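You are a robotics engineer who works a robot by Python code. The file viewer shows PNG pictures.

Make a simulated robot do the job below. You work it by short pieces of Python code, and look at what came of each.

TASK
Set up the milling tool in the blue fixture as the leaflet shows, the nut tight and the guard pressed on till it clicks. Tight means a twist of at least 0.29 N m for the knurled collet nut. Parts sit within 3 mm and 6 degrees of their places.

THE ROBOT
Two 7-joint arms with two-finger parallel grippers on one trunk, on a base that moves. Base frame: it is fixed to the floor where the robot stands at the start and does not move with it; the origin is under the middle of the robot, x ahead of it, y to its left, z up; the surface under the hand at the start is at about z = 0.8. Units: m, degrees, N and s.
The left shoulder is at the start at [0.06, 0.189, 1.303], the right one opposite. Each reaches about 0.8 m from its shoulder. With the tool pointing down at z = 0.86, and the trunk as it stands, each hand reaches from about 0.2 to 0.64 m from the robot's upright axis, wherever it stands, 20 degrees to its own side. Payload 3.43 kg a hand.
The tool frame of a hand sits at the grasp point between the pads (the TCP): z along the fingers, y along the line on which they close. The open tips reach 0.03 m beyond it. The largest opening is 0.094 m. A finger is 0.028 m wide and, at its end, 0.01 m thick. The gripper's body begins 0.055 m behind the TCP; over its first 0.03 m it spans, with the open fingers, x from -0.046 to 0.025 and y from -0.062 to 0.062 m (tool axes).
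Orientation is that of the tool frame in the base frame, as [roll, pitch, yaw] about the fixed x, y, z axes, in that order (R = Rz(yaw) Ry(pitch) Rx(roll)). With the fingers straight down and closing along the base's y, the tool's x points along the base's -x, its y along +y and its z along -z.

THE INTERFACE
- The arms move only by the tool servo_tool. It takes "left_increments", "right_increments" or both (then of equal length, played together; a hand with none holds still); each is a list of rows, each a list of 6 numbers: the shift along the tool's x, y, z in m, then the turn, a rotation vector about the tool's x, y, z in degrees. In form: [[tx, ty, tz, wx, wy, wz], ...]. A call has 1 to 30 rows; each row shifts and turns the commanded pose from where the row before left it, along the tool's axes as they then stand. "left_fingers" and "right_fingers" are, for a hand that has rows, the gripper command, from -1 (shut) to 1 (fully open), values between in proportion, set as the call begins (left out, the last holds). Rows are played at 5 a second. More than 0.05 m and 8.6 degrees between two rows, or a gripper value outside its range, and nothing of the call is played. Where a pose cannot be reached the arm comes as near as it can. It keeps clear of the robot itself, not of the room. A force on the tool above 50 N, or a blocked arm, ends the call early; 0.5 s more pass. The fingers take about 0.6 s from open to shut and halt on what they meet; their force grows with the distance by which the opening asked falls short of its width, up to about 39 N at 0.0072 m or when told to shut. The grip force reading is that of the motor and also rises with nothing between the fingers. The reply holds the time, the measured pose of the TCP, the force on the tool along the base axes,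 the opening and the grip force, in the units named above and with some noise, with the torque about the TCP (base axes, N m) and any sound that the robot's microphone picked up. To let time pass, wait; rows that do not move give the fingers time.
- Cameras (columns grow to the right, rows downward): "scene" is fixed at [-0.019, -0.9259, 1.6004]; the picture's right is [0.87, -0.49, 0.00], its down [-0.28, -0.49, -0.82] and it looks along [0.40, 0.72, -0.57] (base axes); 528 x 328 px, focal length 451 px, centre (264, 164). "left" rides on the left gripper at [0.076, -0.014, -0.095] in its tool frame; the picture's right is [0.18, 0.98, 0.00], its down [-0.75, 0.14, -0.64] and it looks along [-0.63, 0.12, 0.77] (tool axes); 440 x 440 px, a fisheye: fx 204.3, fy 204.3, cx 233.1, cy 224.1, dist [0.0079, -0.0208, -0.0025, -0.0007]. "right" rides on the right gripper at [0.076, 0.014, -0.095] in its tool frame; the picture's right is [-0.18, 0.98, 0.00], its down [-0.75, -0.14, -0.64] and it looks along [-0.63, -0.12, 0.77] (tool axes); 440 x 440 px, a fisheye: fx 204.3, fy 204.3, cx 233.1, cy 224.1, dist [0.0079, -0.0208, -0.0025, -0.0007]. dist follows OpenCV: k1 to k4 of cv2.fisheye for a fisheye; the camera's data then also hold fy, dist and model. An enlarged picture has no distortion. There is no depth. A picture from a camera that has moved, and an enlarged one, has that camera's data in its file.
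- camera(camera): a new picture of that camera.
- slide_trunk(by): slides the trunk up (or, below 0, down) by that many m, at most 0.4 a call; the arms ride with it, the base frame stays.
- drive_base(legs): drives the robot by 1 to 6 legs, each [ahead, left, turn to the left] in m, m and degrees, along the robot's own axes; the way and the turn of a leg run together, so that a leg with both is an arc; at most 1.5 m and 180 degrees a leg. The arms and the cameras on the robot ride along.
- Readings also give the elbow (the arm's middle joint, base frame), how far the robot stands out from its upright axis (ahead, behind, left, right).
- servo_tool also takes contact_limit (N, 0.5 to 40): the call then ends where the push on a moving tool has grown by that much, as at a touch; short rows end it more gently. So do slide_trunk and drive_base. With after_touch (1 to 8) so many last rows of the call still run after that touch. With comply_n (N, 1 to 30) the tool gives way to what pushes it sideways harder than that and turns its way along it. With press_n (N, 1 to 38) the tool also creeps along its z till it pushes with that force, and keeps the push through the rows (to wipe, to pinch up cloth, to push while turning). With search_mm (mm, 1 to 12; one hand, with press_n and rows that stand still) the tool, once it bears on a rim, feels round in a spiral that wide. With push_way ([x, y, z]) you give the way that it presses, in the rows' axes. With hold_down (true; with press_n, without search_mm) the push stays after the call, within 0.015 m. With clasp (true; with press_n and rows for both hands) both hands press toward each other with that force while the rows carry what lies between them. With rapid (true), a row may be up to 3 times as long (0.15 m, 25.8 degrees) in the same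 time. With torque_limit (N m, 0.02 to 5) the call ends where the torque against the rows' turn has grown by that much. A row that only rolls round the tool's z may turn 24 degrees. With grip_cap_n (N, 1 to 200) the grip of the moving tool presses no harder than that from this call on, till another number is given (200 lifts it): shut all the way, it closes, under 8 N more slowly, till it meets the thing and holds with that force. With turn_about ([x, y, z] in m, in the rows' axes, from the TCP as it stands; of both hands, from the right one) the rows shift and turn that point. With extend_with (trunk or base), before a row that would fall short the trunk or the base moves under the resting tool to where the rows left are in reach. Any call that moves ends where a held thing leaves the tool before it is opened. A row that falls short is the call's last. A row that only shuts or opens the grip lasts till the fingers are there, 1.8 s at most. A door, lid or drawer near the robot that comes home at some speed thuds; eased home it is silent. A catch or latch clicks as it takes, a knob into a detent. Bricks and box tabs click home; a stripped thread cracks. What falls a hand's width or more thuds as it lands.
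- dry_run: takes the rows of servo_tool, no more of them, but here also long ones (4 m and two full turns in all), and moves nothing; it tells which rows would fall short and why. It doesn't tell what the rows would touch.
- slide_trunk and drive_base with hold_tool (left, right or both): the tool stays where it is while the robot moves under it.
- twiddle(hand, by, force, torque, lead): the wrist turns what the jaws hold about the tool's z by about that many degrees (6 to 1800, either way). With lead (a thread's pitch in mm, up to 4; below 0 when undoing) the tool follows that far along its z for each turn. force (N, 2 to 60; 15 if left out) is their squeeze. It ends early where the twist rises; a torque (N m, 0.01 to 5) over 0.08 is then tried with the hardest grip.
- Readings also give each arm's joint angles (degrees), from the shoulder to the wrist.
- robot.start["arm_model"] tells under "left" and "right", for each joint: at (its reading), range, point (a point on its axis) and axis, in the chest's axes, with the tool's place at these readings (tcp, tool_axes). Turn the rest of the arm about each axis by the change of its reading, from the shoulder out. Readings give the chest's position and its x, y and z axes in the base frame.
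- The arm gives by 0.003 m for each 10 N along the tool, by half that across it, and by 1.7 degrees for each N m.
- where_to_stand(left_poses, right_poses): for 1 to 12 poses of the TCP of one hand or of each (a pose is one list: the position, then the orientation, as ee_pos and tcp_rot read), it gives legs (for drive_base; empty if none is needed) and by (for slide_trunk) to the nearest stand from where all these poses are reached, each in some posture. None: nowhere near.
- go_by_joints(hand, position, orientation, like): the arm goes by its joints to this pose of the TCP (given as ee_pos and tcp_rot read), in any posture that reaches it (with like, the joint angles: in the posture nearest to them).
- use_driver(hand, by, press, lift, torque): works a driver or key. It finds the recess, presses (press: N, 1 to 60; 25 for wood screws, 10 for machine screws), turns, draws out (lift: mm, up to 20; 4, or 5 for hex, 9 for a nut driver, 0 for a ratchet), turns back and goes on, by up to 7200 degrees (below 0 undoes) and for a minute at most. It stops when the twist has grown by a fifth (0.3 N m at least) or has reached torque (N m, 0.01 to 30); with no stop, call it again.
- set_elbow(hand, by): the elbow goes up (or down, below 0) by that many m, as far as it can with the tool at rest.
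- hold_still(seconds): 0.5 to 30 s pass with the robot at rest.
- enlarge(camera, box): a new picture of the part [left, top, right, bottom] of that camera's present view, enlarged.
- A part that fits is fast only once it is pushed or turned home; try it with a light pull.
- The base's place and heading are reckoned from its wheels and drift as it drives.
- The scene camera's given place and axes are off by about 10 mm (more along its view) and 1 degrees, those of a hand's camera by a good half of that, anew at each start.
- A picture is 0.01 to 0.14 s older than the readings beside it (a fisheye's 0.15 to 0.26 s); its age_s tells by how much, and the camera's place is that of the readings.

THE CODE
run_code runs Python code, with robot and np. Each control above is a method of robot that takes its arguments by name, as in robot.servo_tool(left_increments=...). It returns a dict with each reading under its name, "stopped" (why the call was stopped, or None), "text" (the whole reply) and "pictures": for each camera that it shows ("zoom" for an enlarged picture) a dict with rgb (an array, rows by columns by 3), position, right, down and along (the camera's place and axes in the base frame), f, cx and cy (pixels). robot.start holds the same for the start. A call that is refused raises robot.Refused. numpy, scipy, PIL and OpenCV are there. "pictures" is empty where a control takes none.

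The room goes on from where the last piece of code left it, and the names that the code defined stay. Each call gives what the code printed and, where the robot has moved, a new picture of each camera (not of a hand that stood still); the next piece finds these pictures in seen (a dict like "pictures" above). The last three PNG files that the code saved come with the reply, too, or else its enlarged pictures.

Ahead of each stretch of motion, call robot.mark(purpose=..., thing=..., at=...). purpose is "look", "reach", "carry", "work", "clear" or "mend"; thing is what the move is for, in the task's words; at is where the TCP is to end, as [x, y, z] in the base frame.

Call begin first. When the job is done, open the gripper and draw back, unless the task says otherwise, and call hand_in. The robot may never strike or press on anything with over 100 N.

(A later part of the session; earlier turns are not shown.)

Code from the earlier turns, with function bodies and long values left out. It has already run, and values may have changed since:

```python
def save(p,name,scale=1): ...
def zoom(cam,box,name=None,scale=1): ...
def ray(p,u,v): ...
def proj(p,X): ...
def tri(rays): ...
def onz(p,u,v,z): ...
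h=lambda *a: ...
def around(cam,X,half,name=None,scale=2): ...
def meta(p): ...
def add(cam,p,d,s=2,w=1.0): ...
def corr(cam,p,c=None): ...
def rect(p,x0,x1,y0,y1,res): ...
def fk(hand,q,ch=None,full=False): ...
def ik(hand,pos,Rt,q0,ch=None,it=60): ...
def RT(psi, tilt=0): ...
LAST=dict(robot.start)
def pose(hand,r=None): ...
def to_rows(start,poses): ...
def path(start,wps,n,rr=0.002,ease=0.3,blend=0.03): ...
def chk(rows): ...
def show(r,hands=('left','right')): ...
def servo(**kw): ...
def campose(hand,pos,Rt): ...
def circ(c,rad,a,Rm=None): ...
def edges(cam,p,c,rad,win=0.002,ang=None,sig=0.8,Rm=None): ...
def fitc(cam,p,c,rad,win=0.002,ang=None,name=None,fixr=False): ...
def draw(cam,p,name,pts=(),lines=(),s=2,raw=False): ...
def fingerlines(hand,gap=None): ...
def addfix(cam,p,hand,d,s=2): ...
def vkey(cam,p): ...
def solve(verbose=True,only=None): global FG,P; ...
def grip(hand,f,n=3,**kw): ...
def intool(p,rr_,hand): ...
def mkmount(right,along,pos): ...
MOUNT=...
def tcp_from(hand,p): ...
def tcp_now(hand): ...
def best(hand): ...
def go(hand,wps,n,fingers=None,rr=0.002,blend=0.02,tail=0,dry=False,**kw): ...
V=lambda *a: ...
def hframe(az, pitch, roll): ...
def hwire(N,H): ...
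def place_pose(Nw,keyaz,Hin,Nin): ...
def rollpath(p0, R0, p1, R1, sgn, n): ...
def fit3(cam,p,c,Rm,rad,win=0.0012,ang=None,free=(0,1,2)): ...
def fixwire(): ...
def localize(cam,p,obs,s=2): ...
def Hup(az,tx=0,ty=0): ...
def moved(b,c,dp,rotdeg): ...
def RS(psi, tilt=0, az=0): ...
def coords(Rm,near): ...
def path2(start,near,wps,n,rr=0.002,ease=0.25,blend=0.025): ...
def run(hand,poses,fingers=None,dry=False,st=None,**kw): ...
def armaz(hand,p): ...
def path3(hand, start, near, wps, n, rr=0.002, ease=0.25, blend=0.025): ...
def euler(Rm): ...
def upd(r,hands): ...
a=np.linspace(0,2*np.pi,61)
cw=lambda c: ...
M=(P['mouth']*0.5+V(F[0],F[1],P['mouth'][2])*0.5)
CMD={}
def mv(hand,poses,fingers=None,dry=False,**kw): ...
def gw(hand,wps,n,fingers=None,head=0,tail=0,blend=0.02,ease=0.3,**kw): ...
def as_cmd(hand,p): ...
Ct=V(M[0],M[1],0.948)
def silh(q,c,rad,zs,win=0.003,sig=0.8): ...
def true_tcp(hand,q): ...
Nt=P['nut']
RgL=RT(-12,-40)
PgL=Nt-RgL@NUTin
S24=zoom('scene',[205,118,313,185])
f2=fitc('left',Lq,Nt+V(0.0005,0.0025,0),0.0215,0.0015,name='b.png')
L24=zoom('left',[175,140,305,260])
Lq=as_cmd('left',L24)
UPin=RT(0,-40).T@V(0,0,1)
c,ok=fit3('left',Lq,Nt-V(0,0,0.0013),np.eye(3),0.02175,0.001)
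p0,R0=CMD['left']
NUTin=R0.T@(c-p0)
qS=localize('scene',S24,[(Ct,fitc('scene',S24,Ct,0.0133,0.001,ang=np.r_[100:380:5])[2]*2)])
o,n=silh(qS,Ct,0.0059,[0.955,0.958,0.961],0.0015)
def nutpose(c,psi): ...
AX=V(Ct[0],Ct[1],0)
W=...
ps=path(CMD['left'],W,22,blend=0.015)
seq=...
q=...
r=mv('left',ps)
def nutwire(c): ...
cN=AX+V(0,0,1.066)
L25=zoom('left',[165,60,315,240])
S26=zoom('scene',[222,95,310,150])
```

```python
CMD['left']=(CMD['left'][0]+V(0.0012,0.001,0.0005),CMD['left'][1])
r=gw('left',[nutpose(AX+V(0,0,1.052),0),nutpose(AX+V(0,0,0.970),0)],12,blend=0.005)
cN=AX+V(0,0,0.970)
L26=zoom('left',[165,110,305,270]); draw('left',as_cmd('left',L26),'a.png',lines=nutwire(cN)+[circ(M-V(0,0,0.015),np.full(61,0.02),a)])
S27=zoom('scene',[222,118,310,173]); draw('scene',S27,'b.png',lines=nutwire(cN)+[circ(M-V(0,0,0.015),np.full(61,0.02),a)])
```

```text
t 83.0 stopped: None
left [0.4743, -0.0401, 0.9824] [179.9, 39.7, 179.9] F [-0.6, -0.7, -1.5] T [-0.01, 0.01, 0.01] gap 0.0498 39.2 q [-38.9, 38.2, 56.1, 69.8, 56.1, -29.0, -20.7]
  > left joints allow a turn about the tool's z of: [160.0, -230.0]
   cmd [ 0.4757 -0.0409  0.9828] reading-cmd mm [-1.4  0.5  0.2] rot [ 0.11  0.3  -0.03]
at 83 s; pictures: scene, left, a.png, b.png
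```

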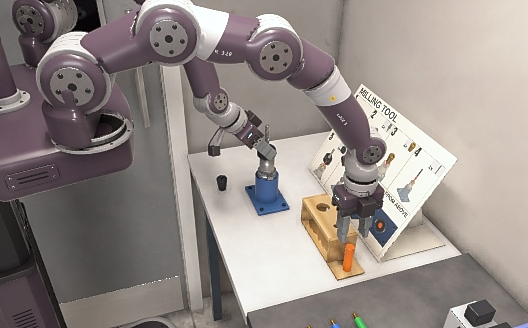

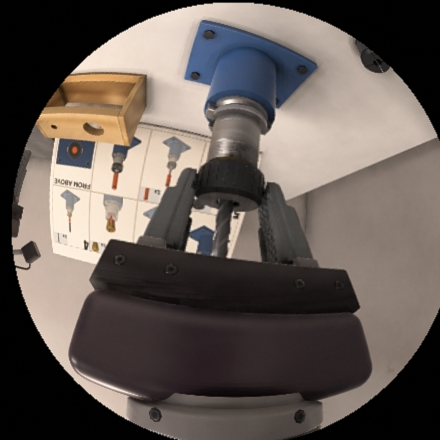

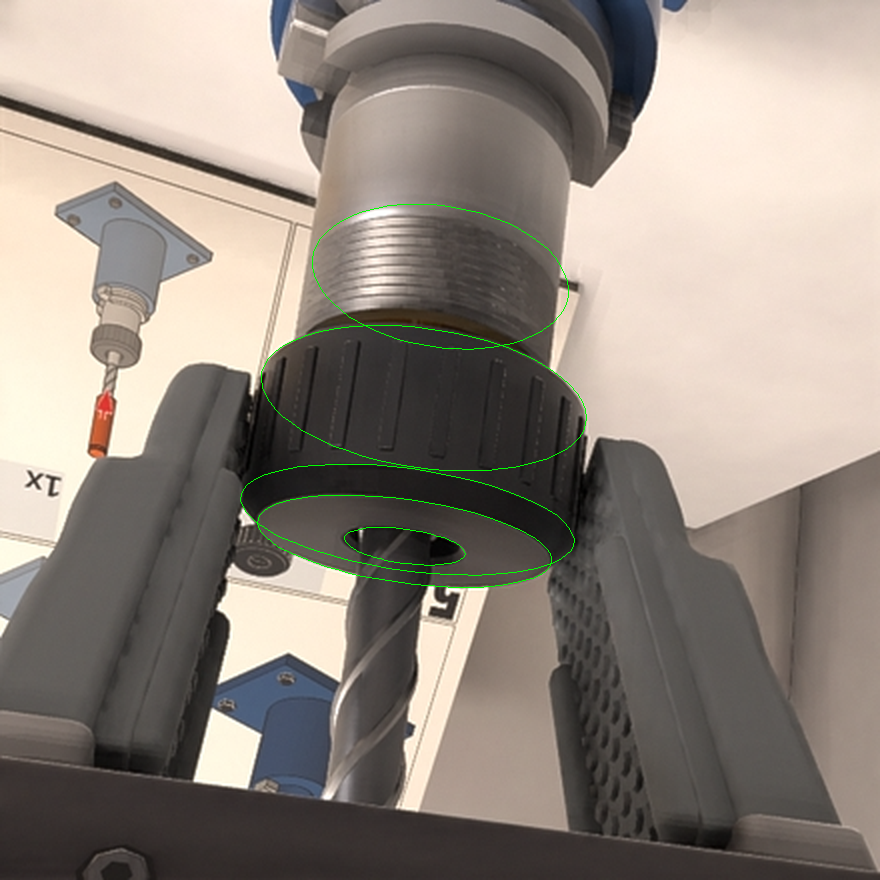

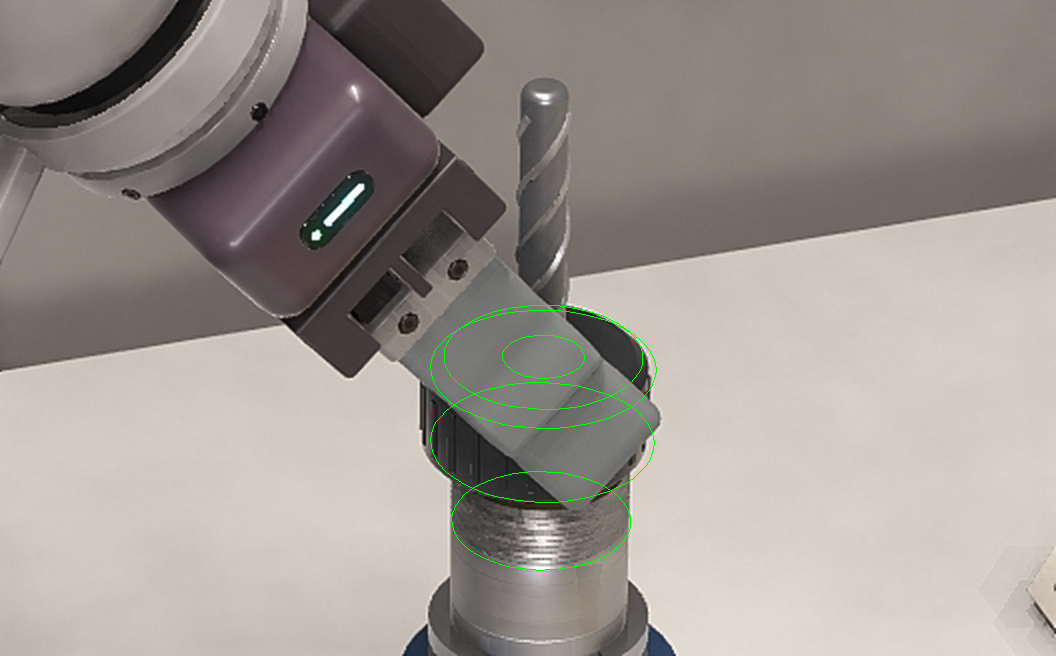

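```python
def nut_vs_holder(Sp,Lp,zn):
    qS=corr('scene',Sp); qL=corr('left',as_cmd('left',Lp))
    o1,nS=silh(qS,AX,0.02,np.arange(0.915,0.935,0.004),0.003); o2,_=silh(qS,AX,0.025,zn-np.array([0.005,0.007,0.009,0.017,0.019]),0.003)
    o3,nL=silh(qL,AX,0.02,np.arange(0.912,0.934,0.004),0.003)
    print(np.round(o1[:,1:].T*1000,2),'\n',np.round(o2[:,1:].T*1000,2),'\n',np.round(o3[:,1:].T*1000,2),nS,nL)
nut_vs_holder(S27,L26,0.970)
```

```text
[[ 0.35  0.38  0.4   0.38  0.28  0.25]
 [19.9  19.88 19.85 19.88 19.88 19.85]] 
 [[ 2.2   1.73  1.75  0.6   1.18]
 [25.7  25.38 25.3  26.45 25.82]] 
 [[-1.28 -1.32 -1.25  0.3  -1.23 -1.23]
 [19.78 19.88 19.8  21.35 19.78 19.78]] [-0.8648  0.5021  0.    ] [-0.091   0.9958  0.    ]
at 83 s; pictures: none, as the robot has not moved
```

```python
AX=V(0.4919,-0.0410,0)
CMD['left']=nutpose(AX+V(-0.0009,0.0012,0.970),0)
ps=[nutpose(AX+V(0,0,z),0) for z in np.arange(0.968,0.949,-0.002)]
r=mv('left',ps,contact_limit=5)
p0,R0=CMD['left']; cN=p0+R0@NUTin; print('nut top',cN)
L27=zoom('left',[165,110,305,270]); draw('left',as_cmd('left',L27),'a.png',lines=nutwire(cN)+[circ(M-V(0,0,0.015),np.full(61,0.02),a)])
S28=zoom('scene',[222,118,310,173]); draw('scene',S28,'b.png',lines=nutwire(cN)+[circ(M-V(0,0,0.015),np.full(61,0.02),a)])
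nut_vs_holder(S28,L27,cN[2])
```

```text
t 85.0 stopped: stopped in row 7 (left hand): the force on the tool changed by as much as was asked; the commanded pose now lies on the row's line, as far along as the tool got
left [0.4755, -0.0407, 0.9709] [180.0, 39.6, -180.0] F [-0.8, 0.3, -3.0] T [0.01, 0.05, 0.03] gap 0.0498 39.1 q [-38.9, 40.7, 55.9, 67.9, 55.7, -29.0, -20.1]
  > left joints allow a turn about the tool's z of: [160.0, -230.0]
  > stopped in row 7 (left hand): the force on the tool changed by as much as was asked; the commanded pose now lies on the row's line, as far along as the tool got
   cmd [ 0.476  -0.0408  0.9712] reading-cmd mm [-0.1 -0.8  0.2] rot [0. 0. 0.]
nut top [ 0.4925 -0.0411  0.9583]
[[-0.1  -0.1  -0.2  -0.3  -0.02  0.15]
 [19.8  19.75 19.85 20.   22.88 22.15]] 
 [[ 0.58 -0.35 -0.38 -1.42 -1.  ]
 [26.28 25.4  25.38 26.48 26.  ]] 
 [[-0.12 -0.2  -0.17 -0.17 -0.47 -0.6 ]
 [19.83 19.8  19.83 19.83 20.38 21.15]] [-0.865   0.5018  0.    ] [-0.092   0.9958  0.    ]
at 85 s; pictures: scene, left, a.png, b.png
```

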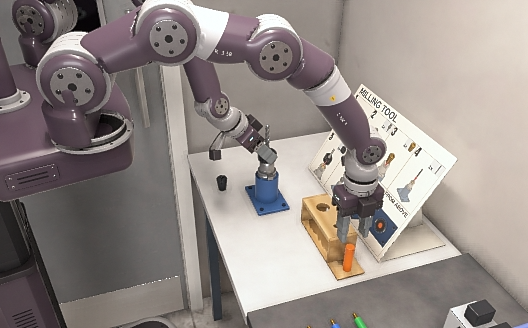

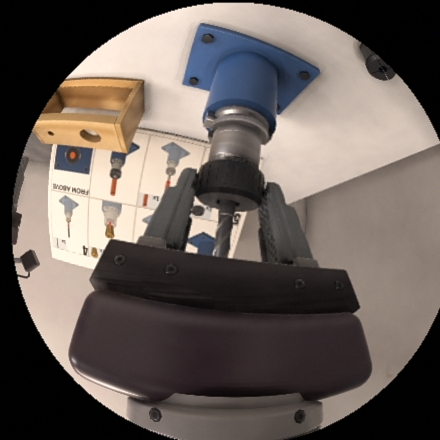

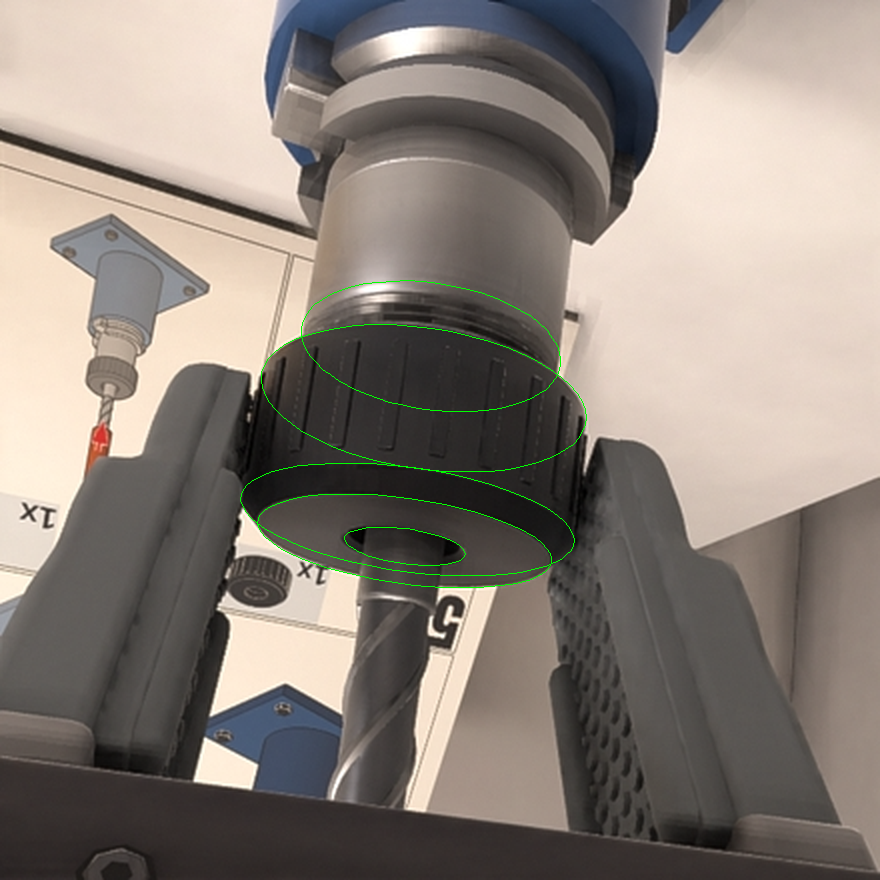

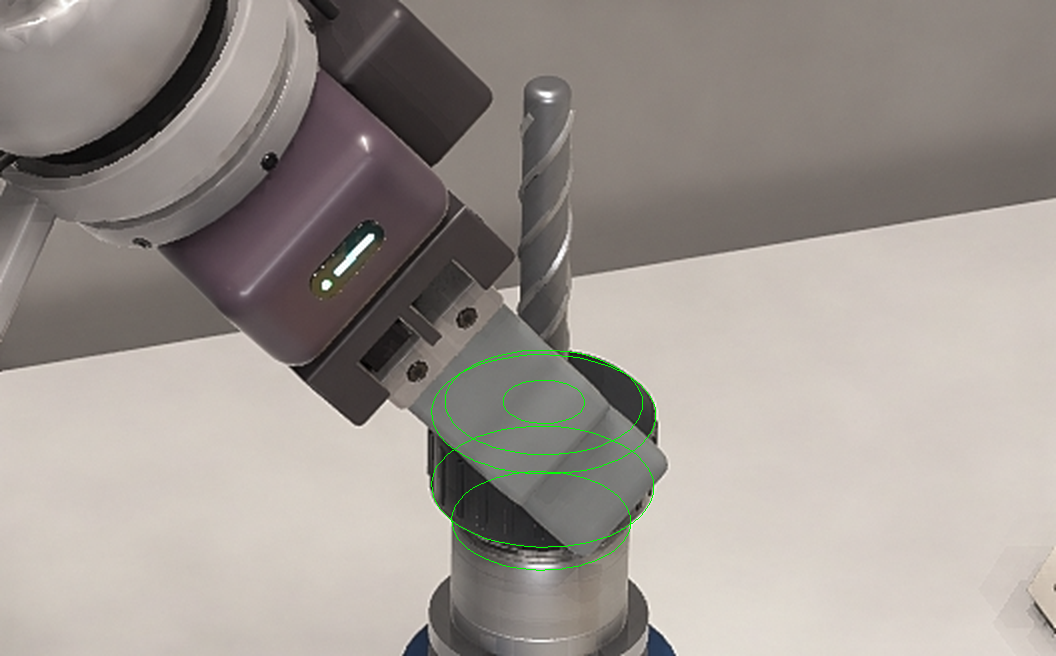

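```python
def prof(n,ease=0.2):
    tt=np.linspace(0,1,401); v=np.minimum(1,np.minimum(tt,1-tt)/ease)+0.15; cs=np.r_[0,np.cumsum((v[1:]+v[:-1])/2)]; cs/=cs[-1]
    return np.diff(np.interp(np.arange(n+1)/n,tt,cs))
def twist(r):
    p0,R0=pose('left',r); Fv=np.array(r['left_contact_force']); Tq=np.array(r['left_ft_torque'])
    return (Tq+np.cross(-R0@NUTin,Fv))[2]
PSI=0.; ZN=0.9583
def stroke(to,n,pitch=0.0015,extra=0.0,head=0,fingers=None,**kw):
    global PSI,ZN
    dpsi=to-PSI; rows=[[0.]*6]*head
    for i,w in enumerate(prof(n)):
        dz=pitch*dpsi*w/360+(extra/3 if i<3 else 0)
        rows.append([float(x) for x in np.r_[UPin*dz,UPin*dpsi*w]])
    k={} if fingers is None else {'left_fingers':fingers}
    r=robot.servo_tool(left_increments=rows,turn_about=[float(x) for x in NUTin],**k,**kw); upd(r,['left'])
    b=best('left'); psi=coords(b[1],to)[0]
    if r['stopped'] is None: PSI=to; ZN+=pitch*dpsi/360+extra
    else: ZN+=pitch*(psi-PSI)/360+extra; PSI=psi
    CMD['left']=nutpose(AX+V(0,0,ZN),PSI)
    print('   psi',round(psi,1),'ZN',round(ZN,4),'nut by reading',np.round((b[0]+b[1]@NUTin-AX-V(0,0,ZN))*1000,1),'twist',round(twist(r),3)); return r
robot.mark(purpose='work',thing='screw the collet nut on',at=[float(x) for x in nutpose(AX+V(0,0,0.957),-110)[0]])
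r=stroke(-110,18,extra=-0.001,torque_limit=0.35)
L28=zoom('left',[165,110,305,270]); draw('left',as_cmd('left',L28),'a.png',lines=nutwire(AX+V(0,0,ZN))+[circ(M-V(0,0,0.015),np.full(61,0.02),a)])
S29=zoom('scene',[222,118,310,173]); draw('scene',S29,'b.png',lines=nutwire(AX+V(0,0,ZN))+[circ(M-V(0,0,0.015),np.full(61,0.02),a)])
```

```text
t 88.8 stopped: None
left [0.4977, -0.0252, 0.9706] [-179.4, 39.8, 70.3] F [1.6, 0.0, -3.3] T [0.09, 0.07, 0.05] gap 0.0498 38.9 q [-10.5, 69.6, 20.9, 55.0, -129.7, -55.3, 43.1]
  > left joints allow a turn about the tool's z of: [230.0, -130.0]
   psi -110.0 ZN 0.9568 nut by reading [-0.1  0.6  0.9] twist 0.025
at 89 s; pictures: scene, left, a.png, b.png
```

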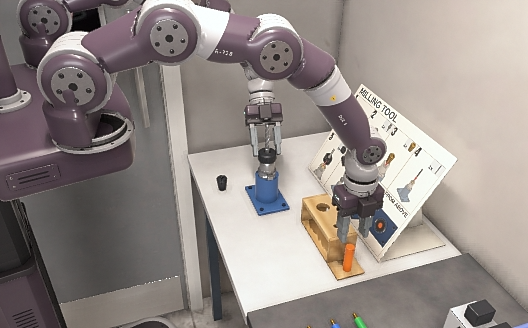

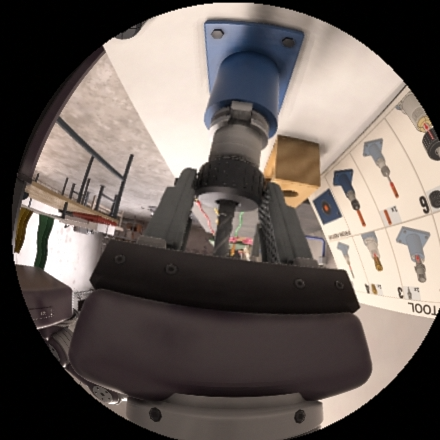

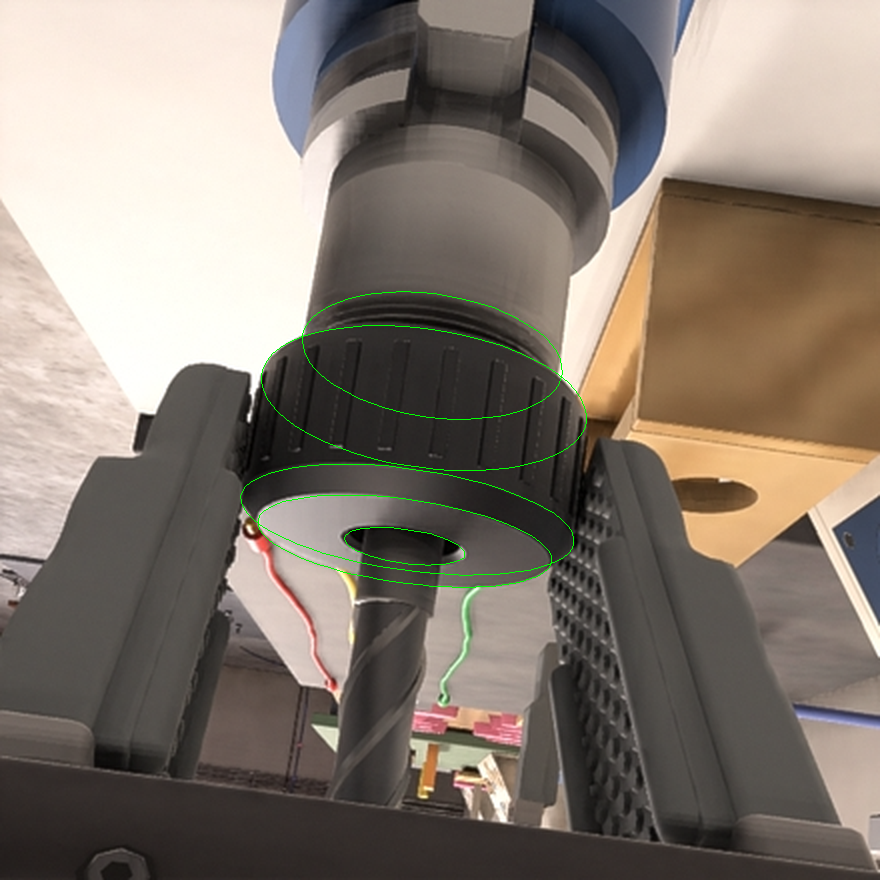

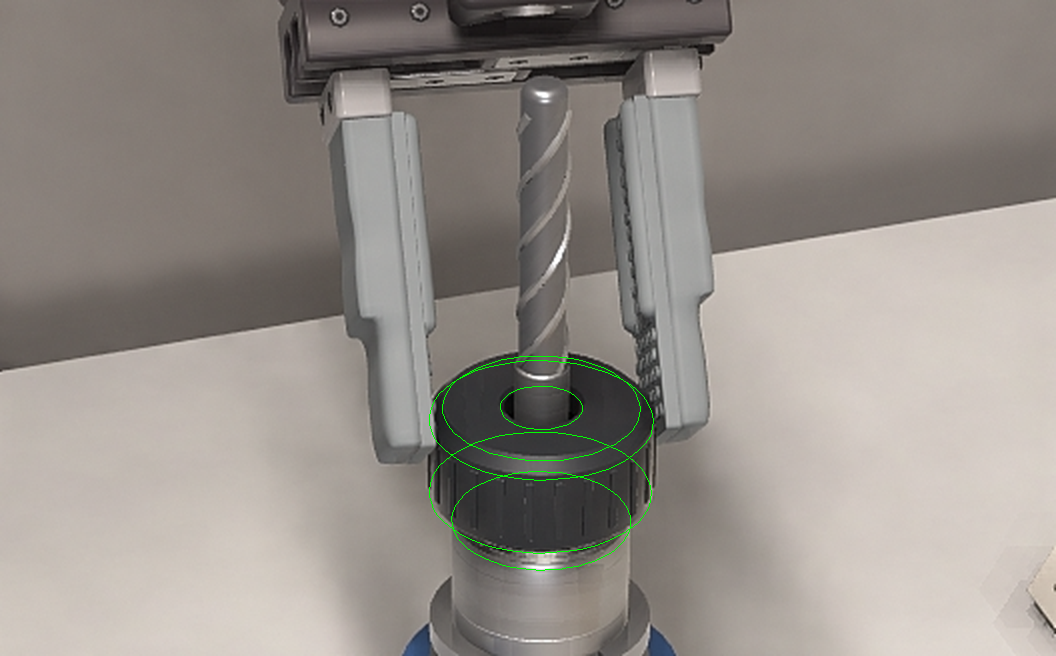

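```python
def nut_z(Sp,z0):
    q=corr('scene',Sp); c=V(AX[0],AX[1],z0)
    f=fitc('scene',Sp,c,0.02175,0.001,fixr=True); o,d=ray(q,*f[2]); t=((AX-o)[:2]@d[:2])/(d[:2]@d[:2]); X=o+t*d
    return round(X[2],4),np.round((X-AX)[:2]*1000,1),round(f[3],2)
print('before',nut_z(S29,0.9575))
r=stroke(45,23,pitch=0,head=1,fingers=0.4)
assert r['stopped'] is None
r=stroke(-110,24,head=2,fingers=-1,torque_limit=0.4)
S30=zoom('scene',[222,118,310,173]); print(nut_z(S30,ZN+0.0007)); draw('scene',S30,'b.png',lines=nutwire(AX+V(0,0,ZN)))
L29=zoom('left',[165,110,305,270]); draw('left',as_cmd('left',L29),'a.png',lines=nutwire(AX+V(0,0,ZN)))
```

```text
before (np.float64(0.9581), array([ 0.1, -0. ]), 1.0)
t 94.1 stopped: None
left [0.4803, -0.0522, 0.9713] [-179.9, 39.5, -135.1] F [0.8, -0.1, 0.2] T [-0.01, 0.01, 0.0] gap 0.0657 0.1 q [-45.5, 63.5, 25.9, 61.0, 121.0, -48.1, -41.4]
  > left joints allow a turn about the tool's z of: [130.0, -230.0]
   psi 44.9 ZN 0.9568 nut by reading [ 0.2 -1.   2.3] twist 0.01
t 100.1 stopped: None
left [0.4978, -0.0243, 0.9704] [-179.4, 40.4, 70.2] F [-1.4, -1.6, 1.1] T [0.05, 0.21, 0.0] gap 0.049 39.0 q [-10.3, 69.9, 20.0, 55.2, -129.7, -56.0, 43.3]
  > left joints allow a turn about the tool's z of: [230.0, -130.0]
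   psi -110.0 ZN 0.9562 nut by reading [0.3 0.4 1.9] twist 0.012
(np.float64(0.9575), array([-0.2,  0.1]), 0.89)
at 100 s; pictures: scene, b.png, a.png
```

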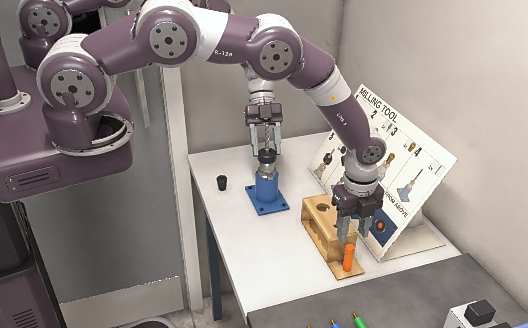

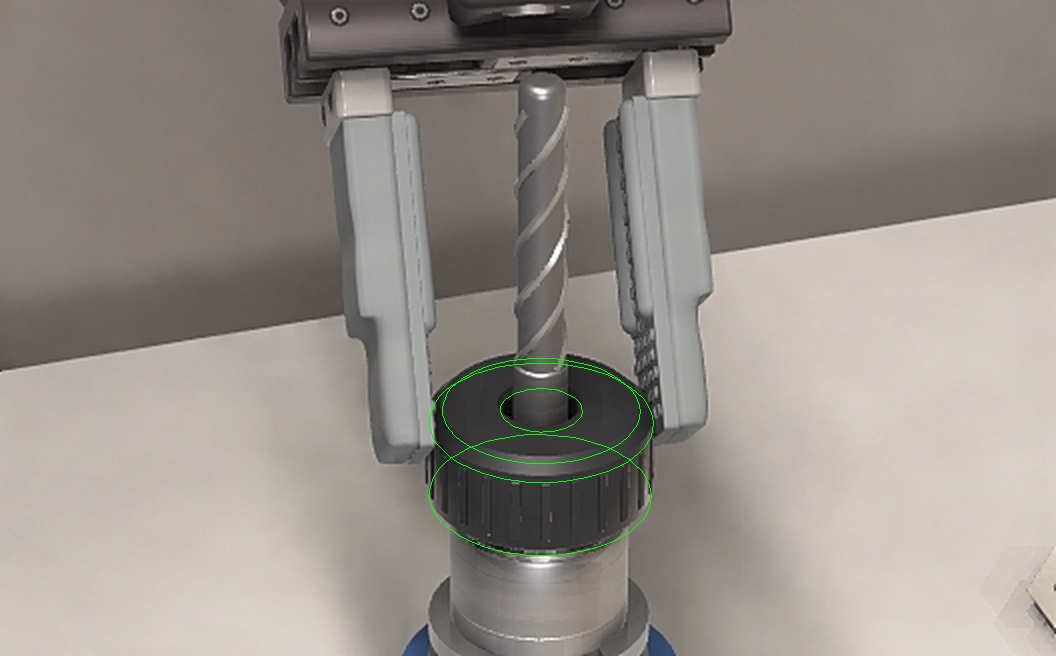

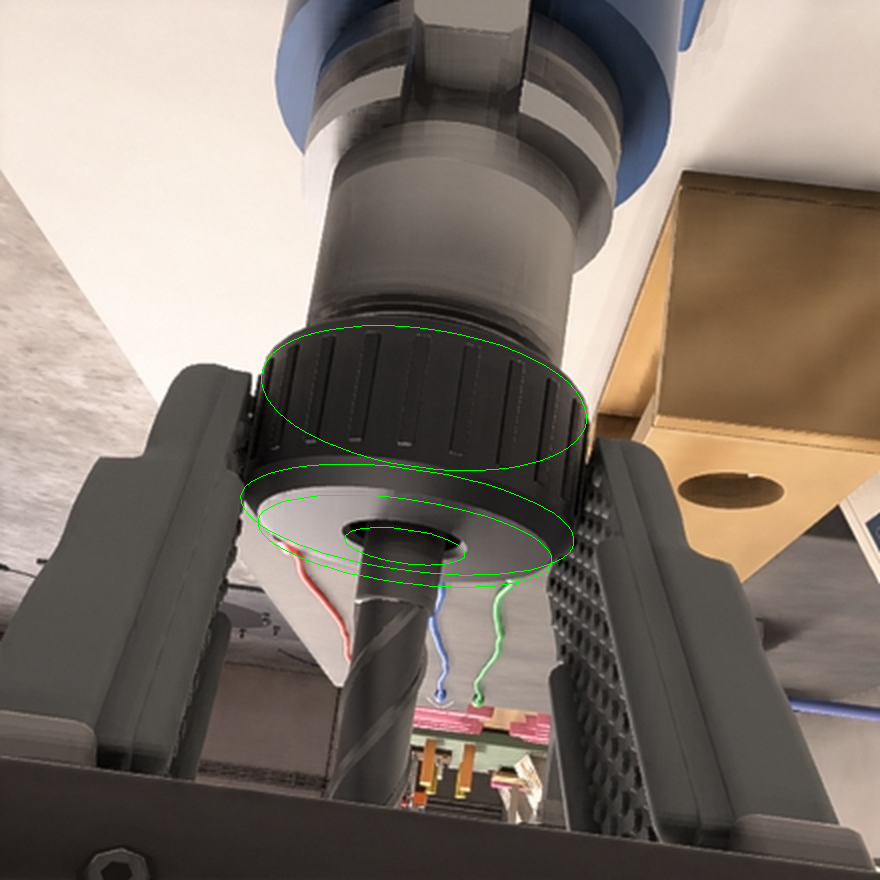

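```python
zlast=0.9575
for i in range(4):
    r=stroke(45,23,pitch=0,head=1,fingers=0.4,extra=-0.003 if i==0 else 0)
    if r['stopped'] is not None: break
    r=stroke(-110,24,head=2,fingers=-1,torque_limit=0.4)
    if r['stopped'] is not None: break
    S30=zoom('scene',[222,118,310,173]); nz=nut_z(S30,zlast-0.0006); print('NUT',nz); zlast=nz[0]
    if abs(twist(r))>0.15 or np.linalg.norm(r['left_contact_force'])>12: break
S30=zoom('scene',[222,118,310,173],'b.png',2)
L29=zoom('left',[165,110,305,270],'a.png',2)
```

```text
t 105.5 stopped: None
left [0.4818, -0.0532, 0.9668] [179.9, 39.5, -135.0] F [0.4, -0.5, -0.5] T [0.01, 0.0, 0.03] gap 0.0664 0.0 q [-45.6, 65.2, 23.4, 62.2, 120.8, -47.9, -41.0]
  > left joints allow a turn about the tool's z of: [130.0, -230.0]
   psi 44.9 ZN 0.9532 nut by reading [ 1.1 -1.5  0.9] twist 0.04
t 111.9 stopped: None
left [0.498, -0.025, 0.966] [-179.5, 39.9, 70.4] F [-0.4, 1.6, -0.6] T [0.24, -0.01, -0.01] gap 0.0479 38.3 q [-10.7, 69.6, 20.8, 55.1, -129.7, -55.1, 43.4]
  > left joints allow a turn about the tool's z of: [230.0, -130.0]
   psi -109.8 ZN 0.9526 nut by reading [-0.   0.1  1.8] twist 0.006
NUT (np.float64(0.9565), array([ 0.5, -0.3]), 0.81)
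t 118.0 stopped: None
left [0.4809, -0.0511, 0.9675] [179.8, 39.5, -135.2] F [-0.2, 0.7, 0.0] T [0.03, 0.03, -0.03] gap 0.0662 0.2 q [-45.4, 64.4, 25.0, 61.0, 121.1, -47.9, -41.6]
  > left joints allow a turn about the tool's z of: [130.0, -230.0]
   psi 44.8 ZN 0.9526 nut by reading [ 1.  -0.2  1.9] twist -0.041
t 123.8 stopped: None
left [0.4996, -0.0248, 0.966] [-179.3, 40.1, 70.4] F [0.6, 1.0, 0.3] T [0.22, 0.06, 0.05] gap 0.0482 37.1 q [-10.5, 70.6, 19.6, 55.1, -129.9, -55.7, 43.4]
  > left joints allow a turn about the tool's z of: [230.0, -130.0]
   psi -109.9 ZN 0.9519 nut by reading [ 1.5 -0.   2. ] twist 0.047
NUT (np.float64(0.9562), array([ 0.5, -0.3]), 0.91)
t 129.1 stopped: None
left [0.4794, -0.052, 0.9676] [180.0, 39.3, -135.3] F [0.4, 0.7, 0.1] T [-0.02, 0.02, 0.0] gap 0.0661 0.0 q [-45.5, 65.0, 23.3, 63.0, 120.3, -47.4, -40.5]
  > left joints allow a turn about the tool's z of: [130.0, -230.0]
   psi 44.7 ZN 0.9519 nut by reading [-0.5 -1.   3. ] twist -0.004
t 134.9 stopped: None
left [0.4974, -0.0241, 0.9672] [-179.6, 40.1, 70.3] F [1.0, 2.4, -0.1] T [0.14, 0.18, 0.03] gap 0.0484 36.6 q [-10.4, 70.9, 18.2, 56.8, -129.3, -55.1, 42.5]
  > left joints allow a turn about the tool's z of: [220.0, -130.0]
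   psi -110.0 ZN 0.9513 nut by reading [-0.3  1.2  3.7] twist 0.029
NUT (np.float64(0.9553), array([ 0.2, -0.1]), 0.74)
t 140.3 stopped: None
left [0.4807, -0.0533, 0.9669] [179.8, 39.5, -135.3] F [0.1, -0.1, -0.1] T [0.01, 0.01, 0.0] gap 0.0661 0.0 q [-45.5, 64.7, 23.0, 63.2, 120.7, -47.7, -40.9]
  > left joints allow a turn about the tool's z of: [130.0, -230.0]
   psi 44.7 ZN 0.9513 nut by reading [ 0.9 -1.7  3.5] twist 0.002
t 146.1 stopped: None
left [0.4988, -0.0238, 0.9682] [-179.4, 40.4, 70.1] F [1.6, 0.5, 0.9] T [0.14, 0.22, 0.1] gap 0.0482 36.6 q [-10.4, 70.5, 18.2, 57.0, -129.5, -55.6, 42.6]
  > left joints allow a turn about the tool's z of: [220.0, -130.0]
   psi -110.2 ZN 0.9506 nut by reading [0.5 1.1 4.8] twist 0.078
NUT (np.float64(0.9547), array([-0.1,  0. ]), 0.88)
at 146 s; pictures: scene, left, b.png, a.png
```

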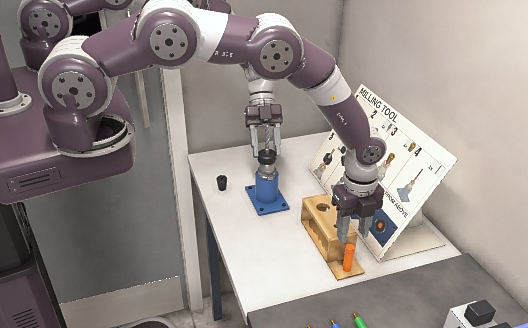

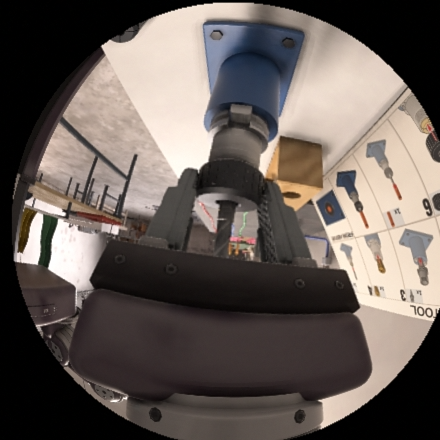

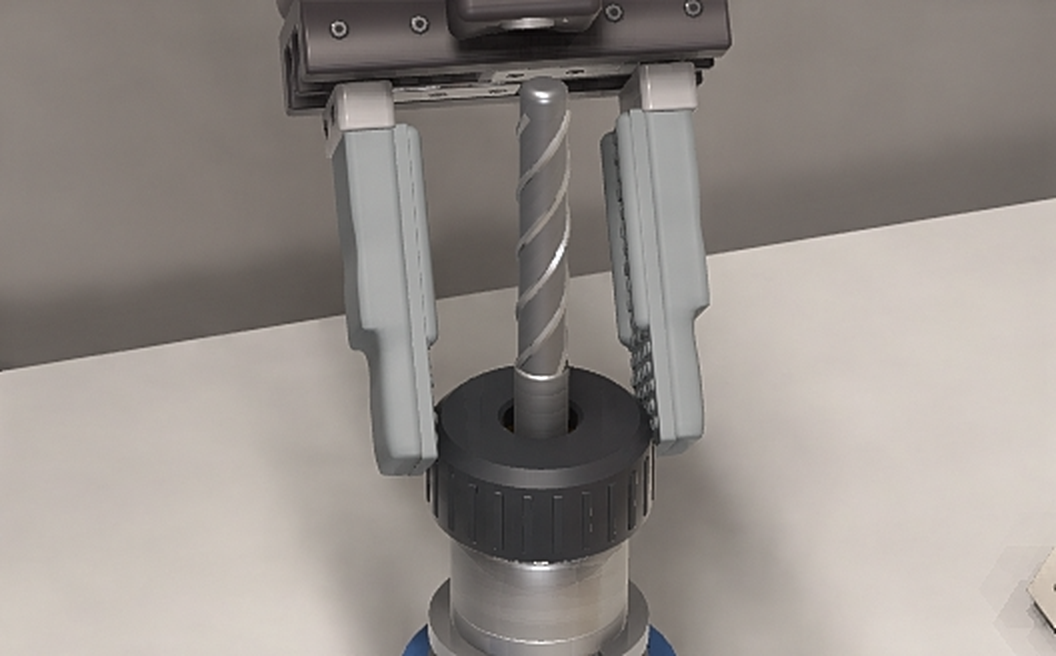

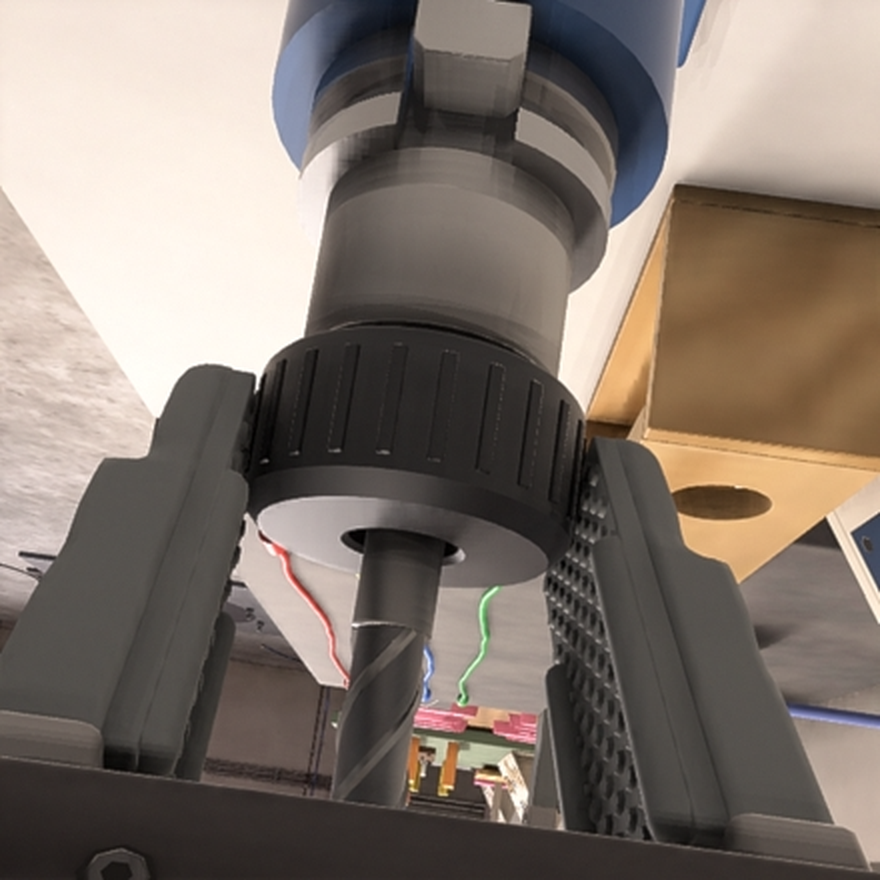

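```python
for i in range(4):
    b=best('left'); ZN=(b[0]+b[1]@NUTin)[2]
    r=stroke(45,23,pitch=0,head=1,fingers=0.4,extra=float(np.clip(zlast-0.002-ZN,-0.004,0.002)))
    if r['stopped'] is not None: break
    r=stroke(-110,24,head=2,fingers=-1,torque_limit=0.4)
    if r['stopped'] is not None: break
    S30=zoom('scene',[222,118,310,173]); nz=nut_z(S30,zlast-0.0006); print('NUT',nz); zlast=nz[0]
    if abs(twist(r))>0.15 or np.linalg.norm(r['left_contact_force'])>12: break
S30=zoom('scene',[222,118,310,173],'b.png',2)
L29=zoom('left',[165,110,305,270],'a.png',2)
```

```text
t 151.4 stopped: None
left [0.4799, -0.053, 0.9639] [-180.0, 39.3, -135.4] F [-0.5, 0.4, -0.2] T [-0.01, 0.01, 0.03] gap 0.0663 0.0 q [-45.5, 65.7, 21.4, 64.5, 120.1, -47.2, -40.3]
  > left joints allow a turn about the tool's z of: [130.0, -230.0]
   psi 44.6 ZN 0.9527 nut by reading [ 0.2 -1.5 -1.1] twist 0.02
t 157.2 stopped: None
left [0.4998, -0.0233, 0.9649] [-179.3, 40.4, 70.0] F [1.4, 2.0, -0.1] T [0.07, 0.11, 0.06] gap 0.0484 36.1 q [-10.4, 71.8, 16.6, 57.3, -129.6, -55.8, 42.7]
  > left joints allow a turn about the tool's z of: [230.0, -130.0]
   psi -110.3 ZN 0.9521 nut by reading [ 1.6  1.1 -0.4] twist 0.051
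NUT (np.float64(0.9539), array([ 0.5, -0.3]), 0.98)
t 162.6 stopped: None
left [0.4812, -0.0524, 0.966] [-179.9, 39.2, -135.3] F [0.2, 0.1, 0.5] T [-0.01, -0.01, 0.03] gap 0.0662 0.0 q [-45.3, 65.9, 20.2, 65.8, 119.9, -46.8, -40.1]
  > left joints allow a turn about the tool's z of: [130.0, -230.0]
   psi 44.6 ZN 0.9519 nut by reading [ 1.  -0.5  1.3] twist 0.031
t 166.6 stopped: stopped in row 17 (left hand): the torque grew by the amount asked; the commanded pose is now the measured one
left [0.4808, -0.0309, 0.9659] [-179.1, 39.5, 138.4] F [1.0, 1.6, -0.2] T [0.08, -0.04, -0.23] gap 0.0481 35.5 q [-21.7, 39.0, 56.4, 72.1, -29.1, -28.4, 10.5]
  > left joints allow a turn about the tool's z of: [210.0, -160.0]
  > stopped in row 17 (left hand): the torque grew by the amount asked; the commanded pose is now the measured one
   psi -41.9 ZN 0.9515 nut by reading [ 0.5 -1.3  1.1] twist -0.26
at 167 s; pictures: scene, left, b.png, a.png
```

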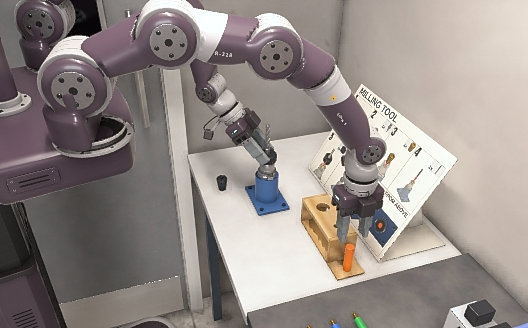

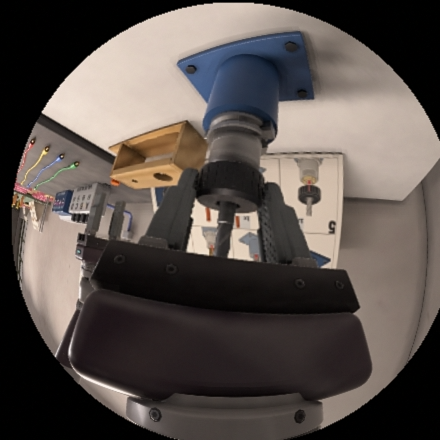

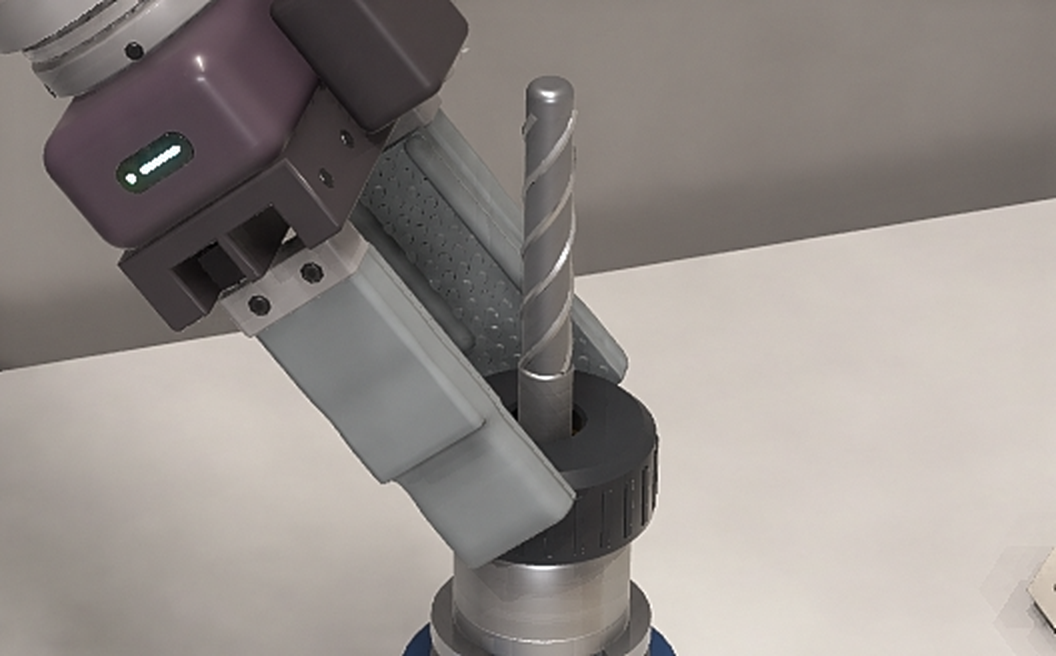

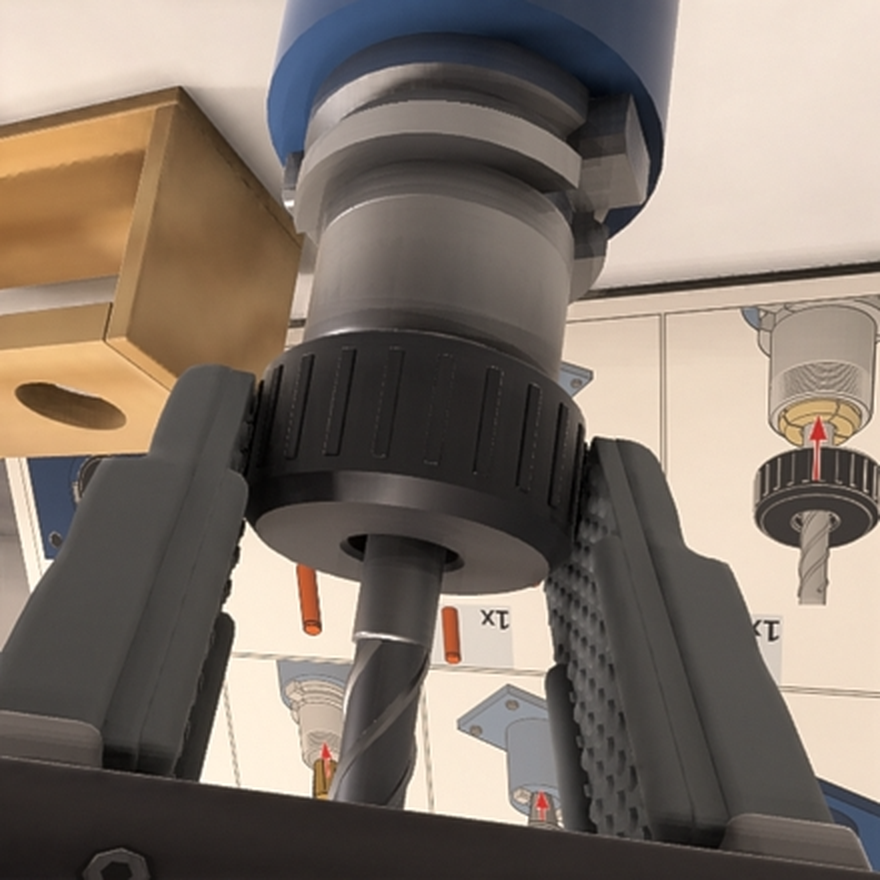

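```python
robot.mark(purpose='work',thing='tighten the collet nut',at=[float(x) for x in best('left')[0]])
rows=[[float(x) for x in np.r_[0,0,0,-UPin*0.6]]]*12
r=upd(robot.servo_tool(left_increments=rows,turn_about=[float(x) for x in NUTin],torque_limit=0.72),['left'])
print(coords(best('left')[1],-40),twist(r))
S31=zoom('scene',[222,118,310,173],'b.png',2)
L30=zoom('left',[165,110,305,270],'a.png',2)
```

```text
t 168.8 stopped: stopped in row 9 (left hand): the torque grew by the amount asked; the commanded pose is now the measured one
left [0.4809, -0.0302, 0.9655] [-178.9, 39.5, 135.4] F [-2.6, 1.1, -0.2] T [0.04, -0.12, 0.07] gap 0.0481 36.0 q [-20.5, 40.2, 54.5, 72.6, -35.2, -28.6, 12.7]
  > left joints allow a turn about the tool's z of: [220.0, -160.0]
  > stopped in row 9 (left hand): the torque grew by the amount asked; the commanded pose is now the measured one
(np.float64(-44.930370906419384), np.float64(39.47490029968246), np.float64(-46.16456622247836)) 0.08872663932679897
at 169 s; pictures: scene, b.png, a.png
```

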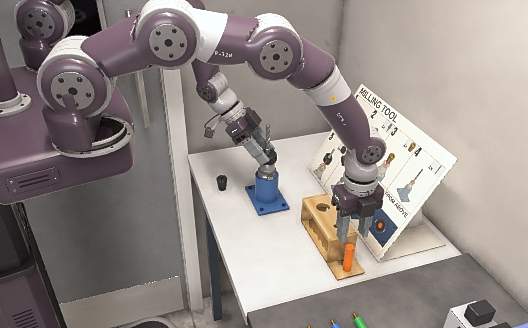

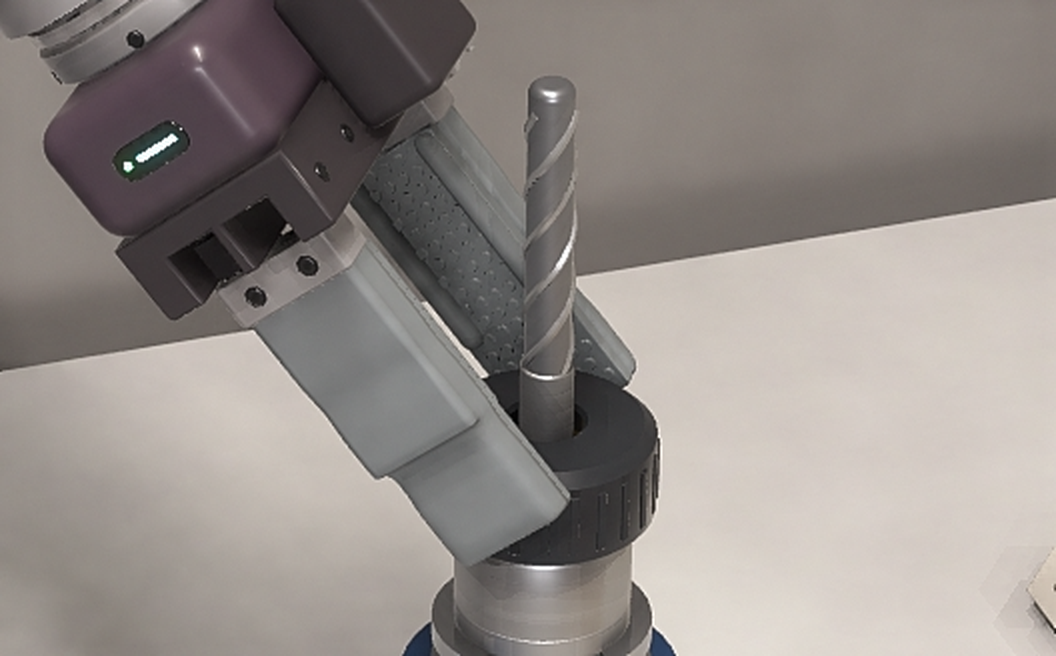

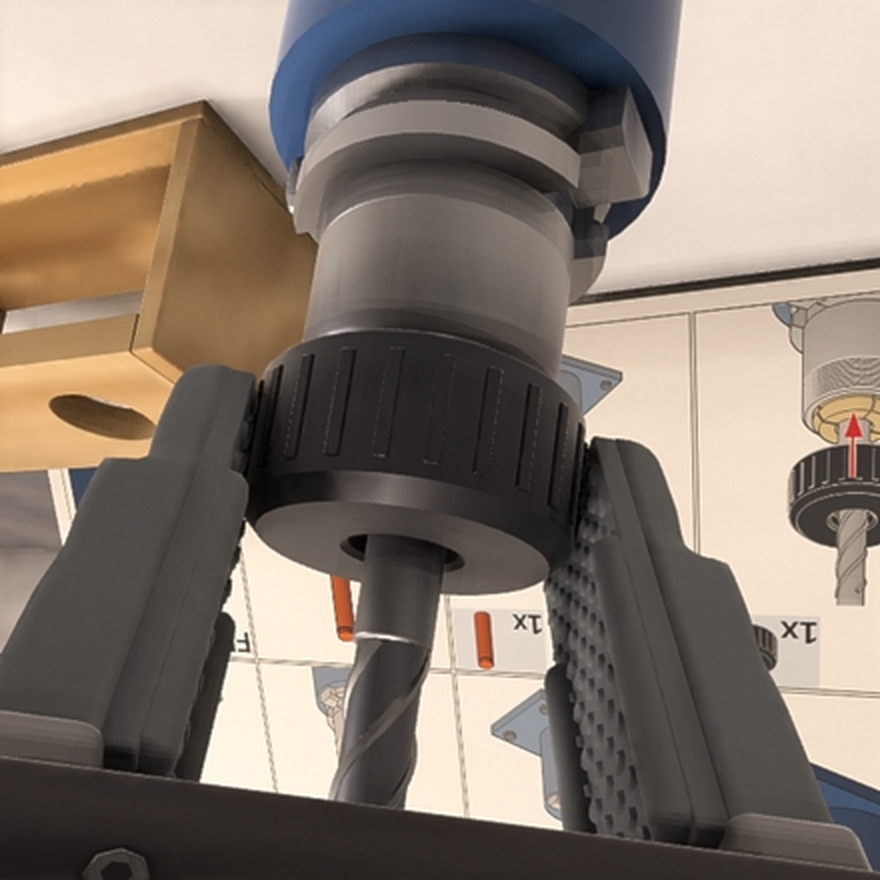

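```python
rows=[[float(x) for x in np.r_[0,0,0,-UPin*0.45]]]*2+[[0.]*6]*3
r=upd(robot.servo_tool(left_increments=rows,turn_about=[float(x) for x in NUTin]),['left'])
print(coords(best('left')[1],-40),twist(r))
L31=zoom('left',[165,110,305,270],'a.png',2)
```

```text
t 169.9 stopped: None
left [0.481, -0.0301, 0.9655] [-178.9, 39.5, 135.4] F [-4.2, -2.7, 0.6] T [-0.04, 0.0, 0.51] gap 0.0481 35.7 q [-20.3, 40.4, 54.3, 72.6, -35.8, -28.6, 13.0]
  > left joints allow a turn about the tool's z of: [220.0, -160.0]
(np.float64(-45.018021685935764), np.float64(39.52470811672206), np.float64(-46.370017789901915)) 0.5906487008903889
at 170 s; pictures: scene, a.png
```

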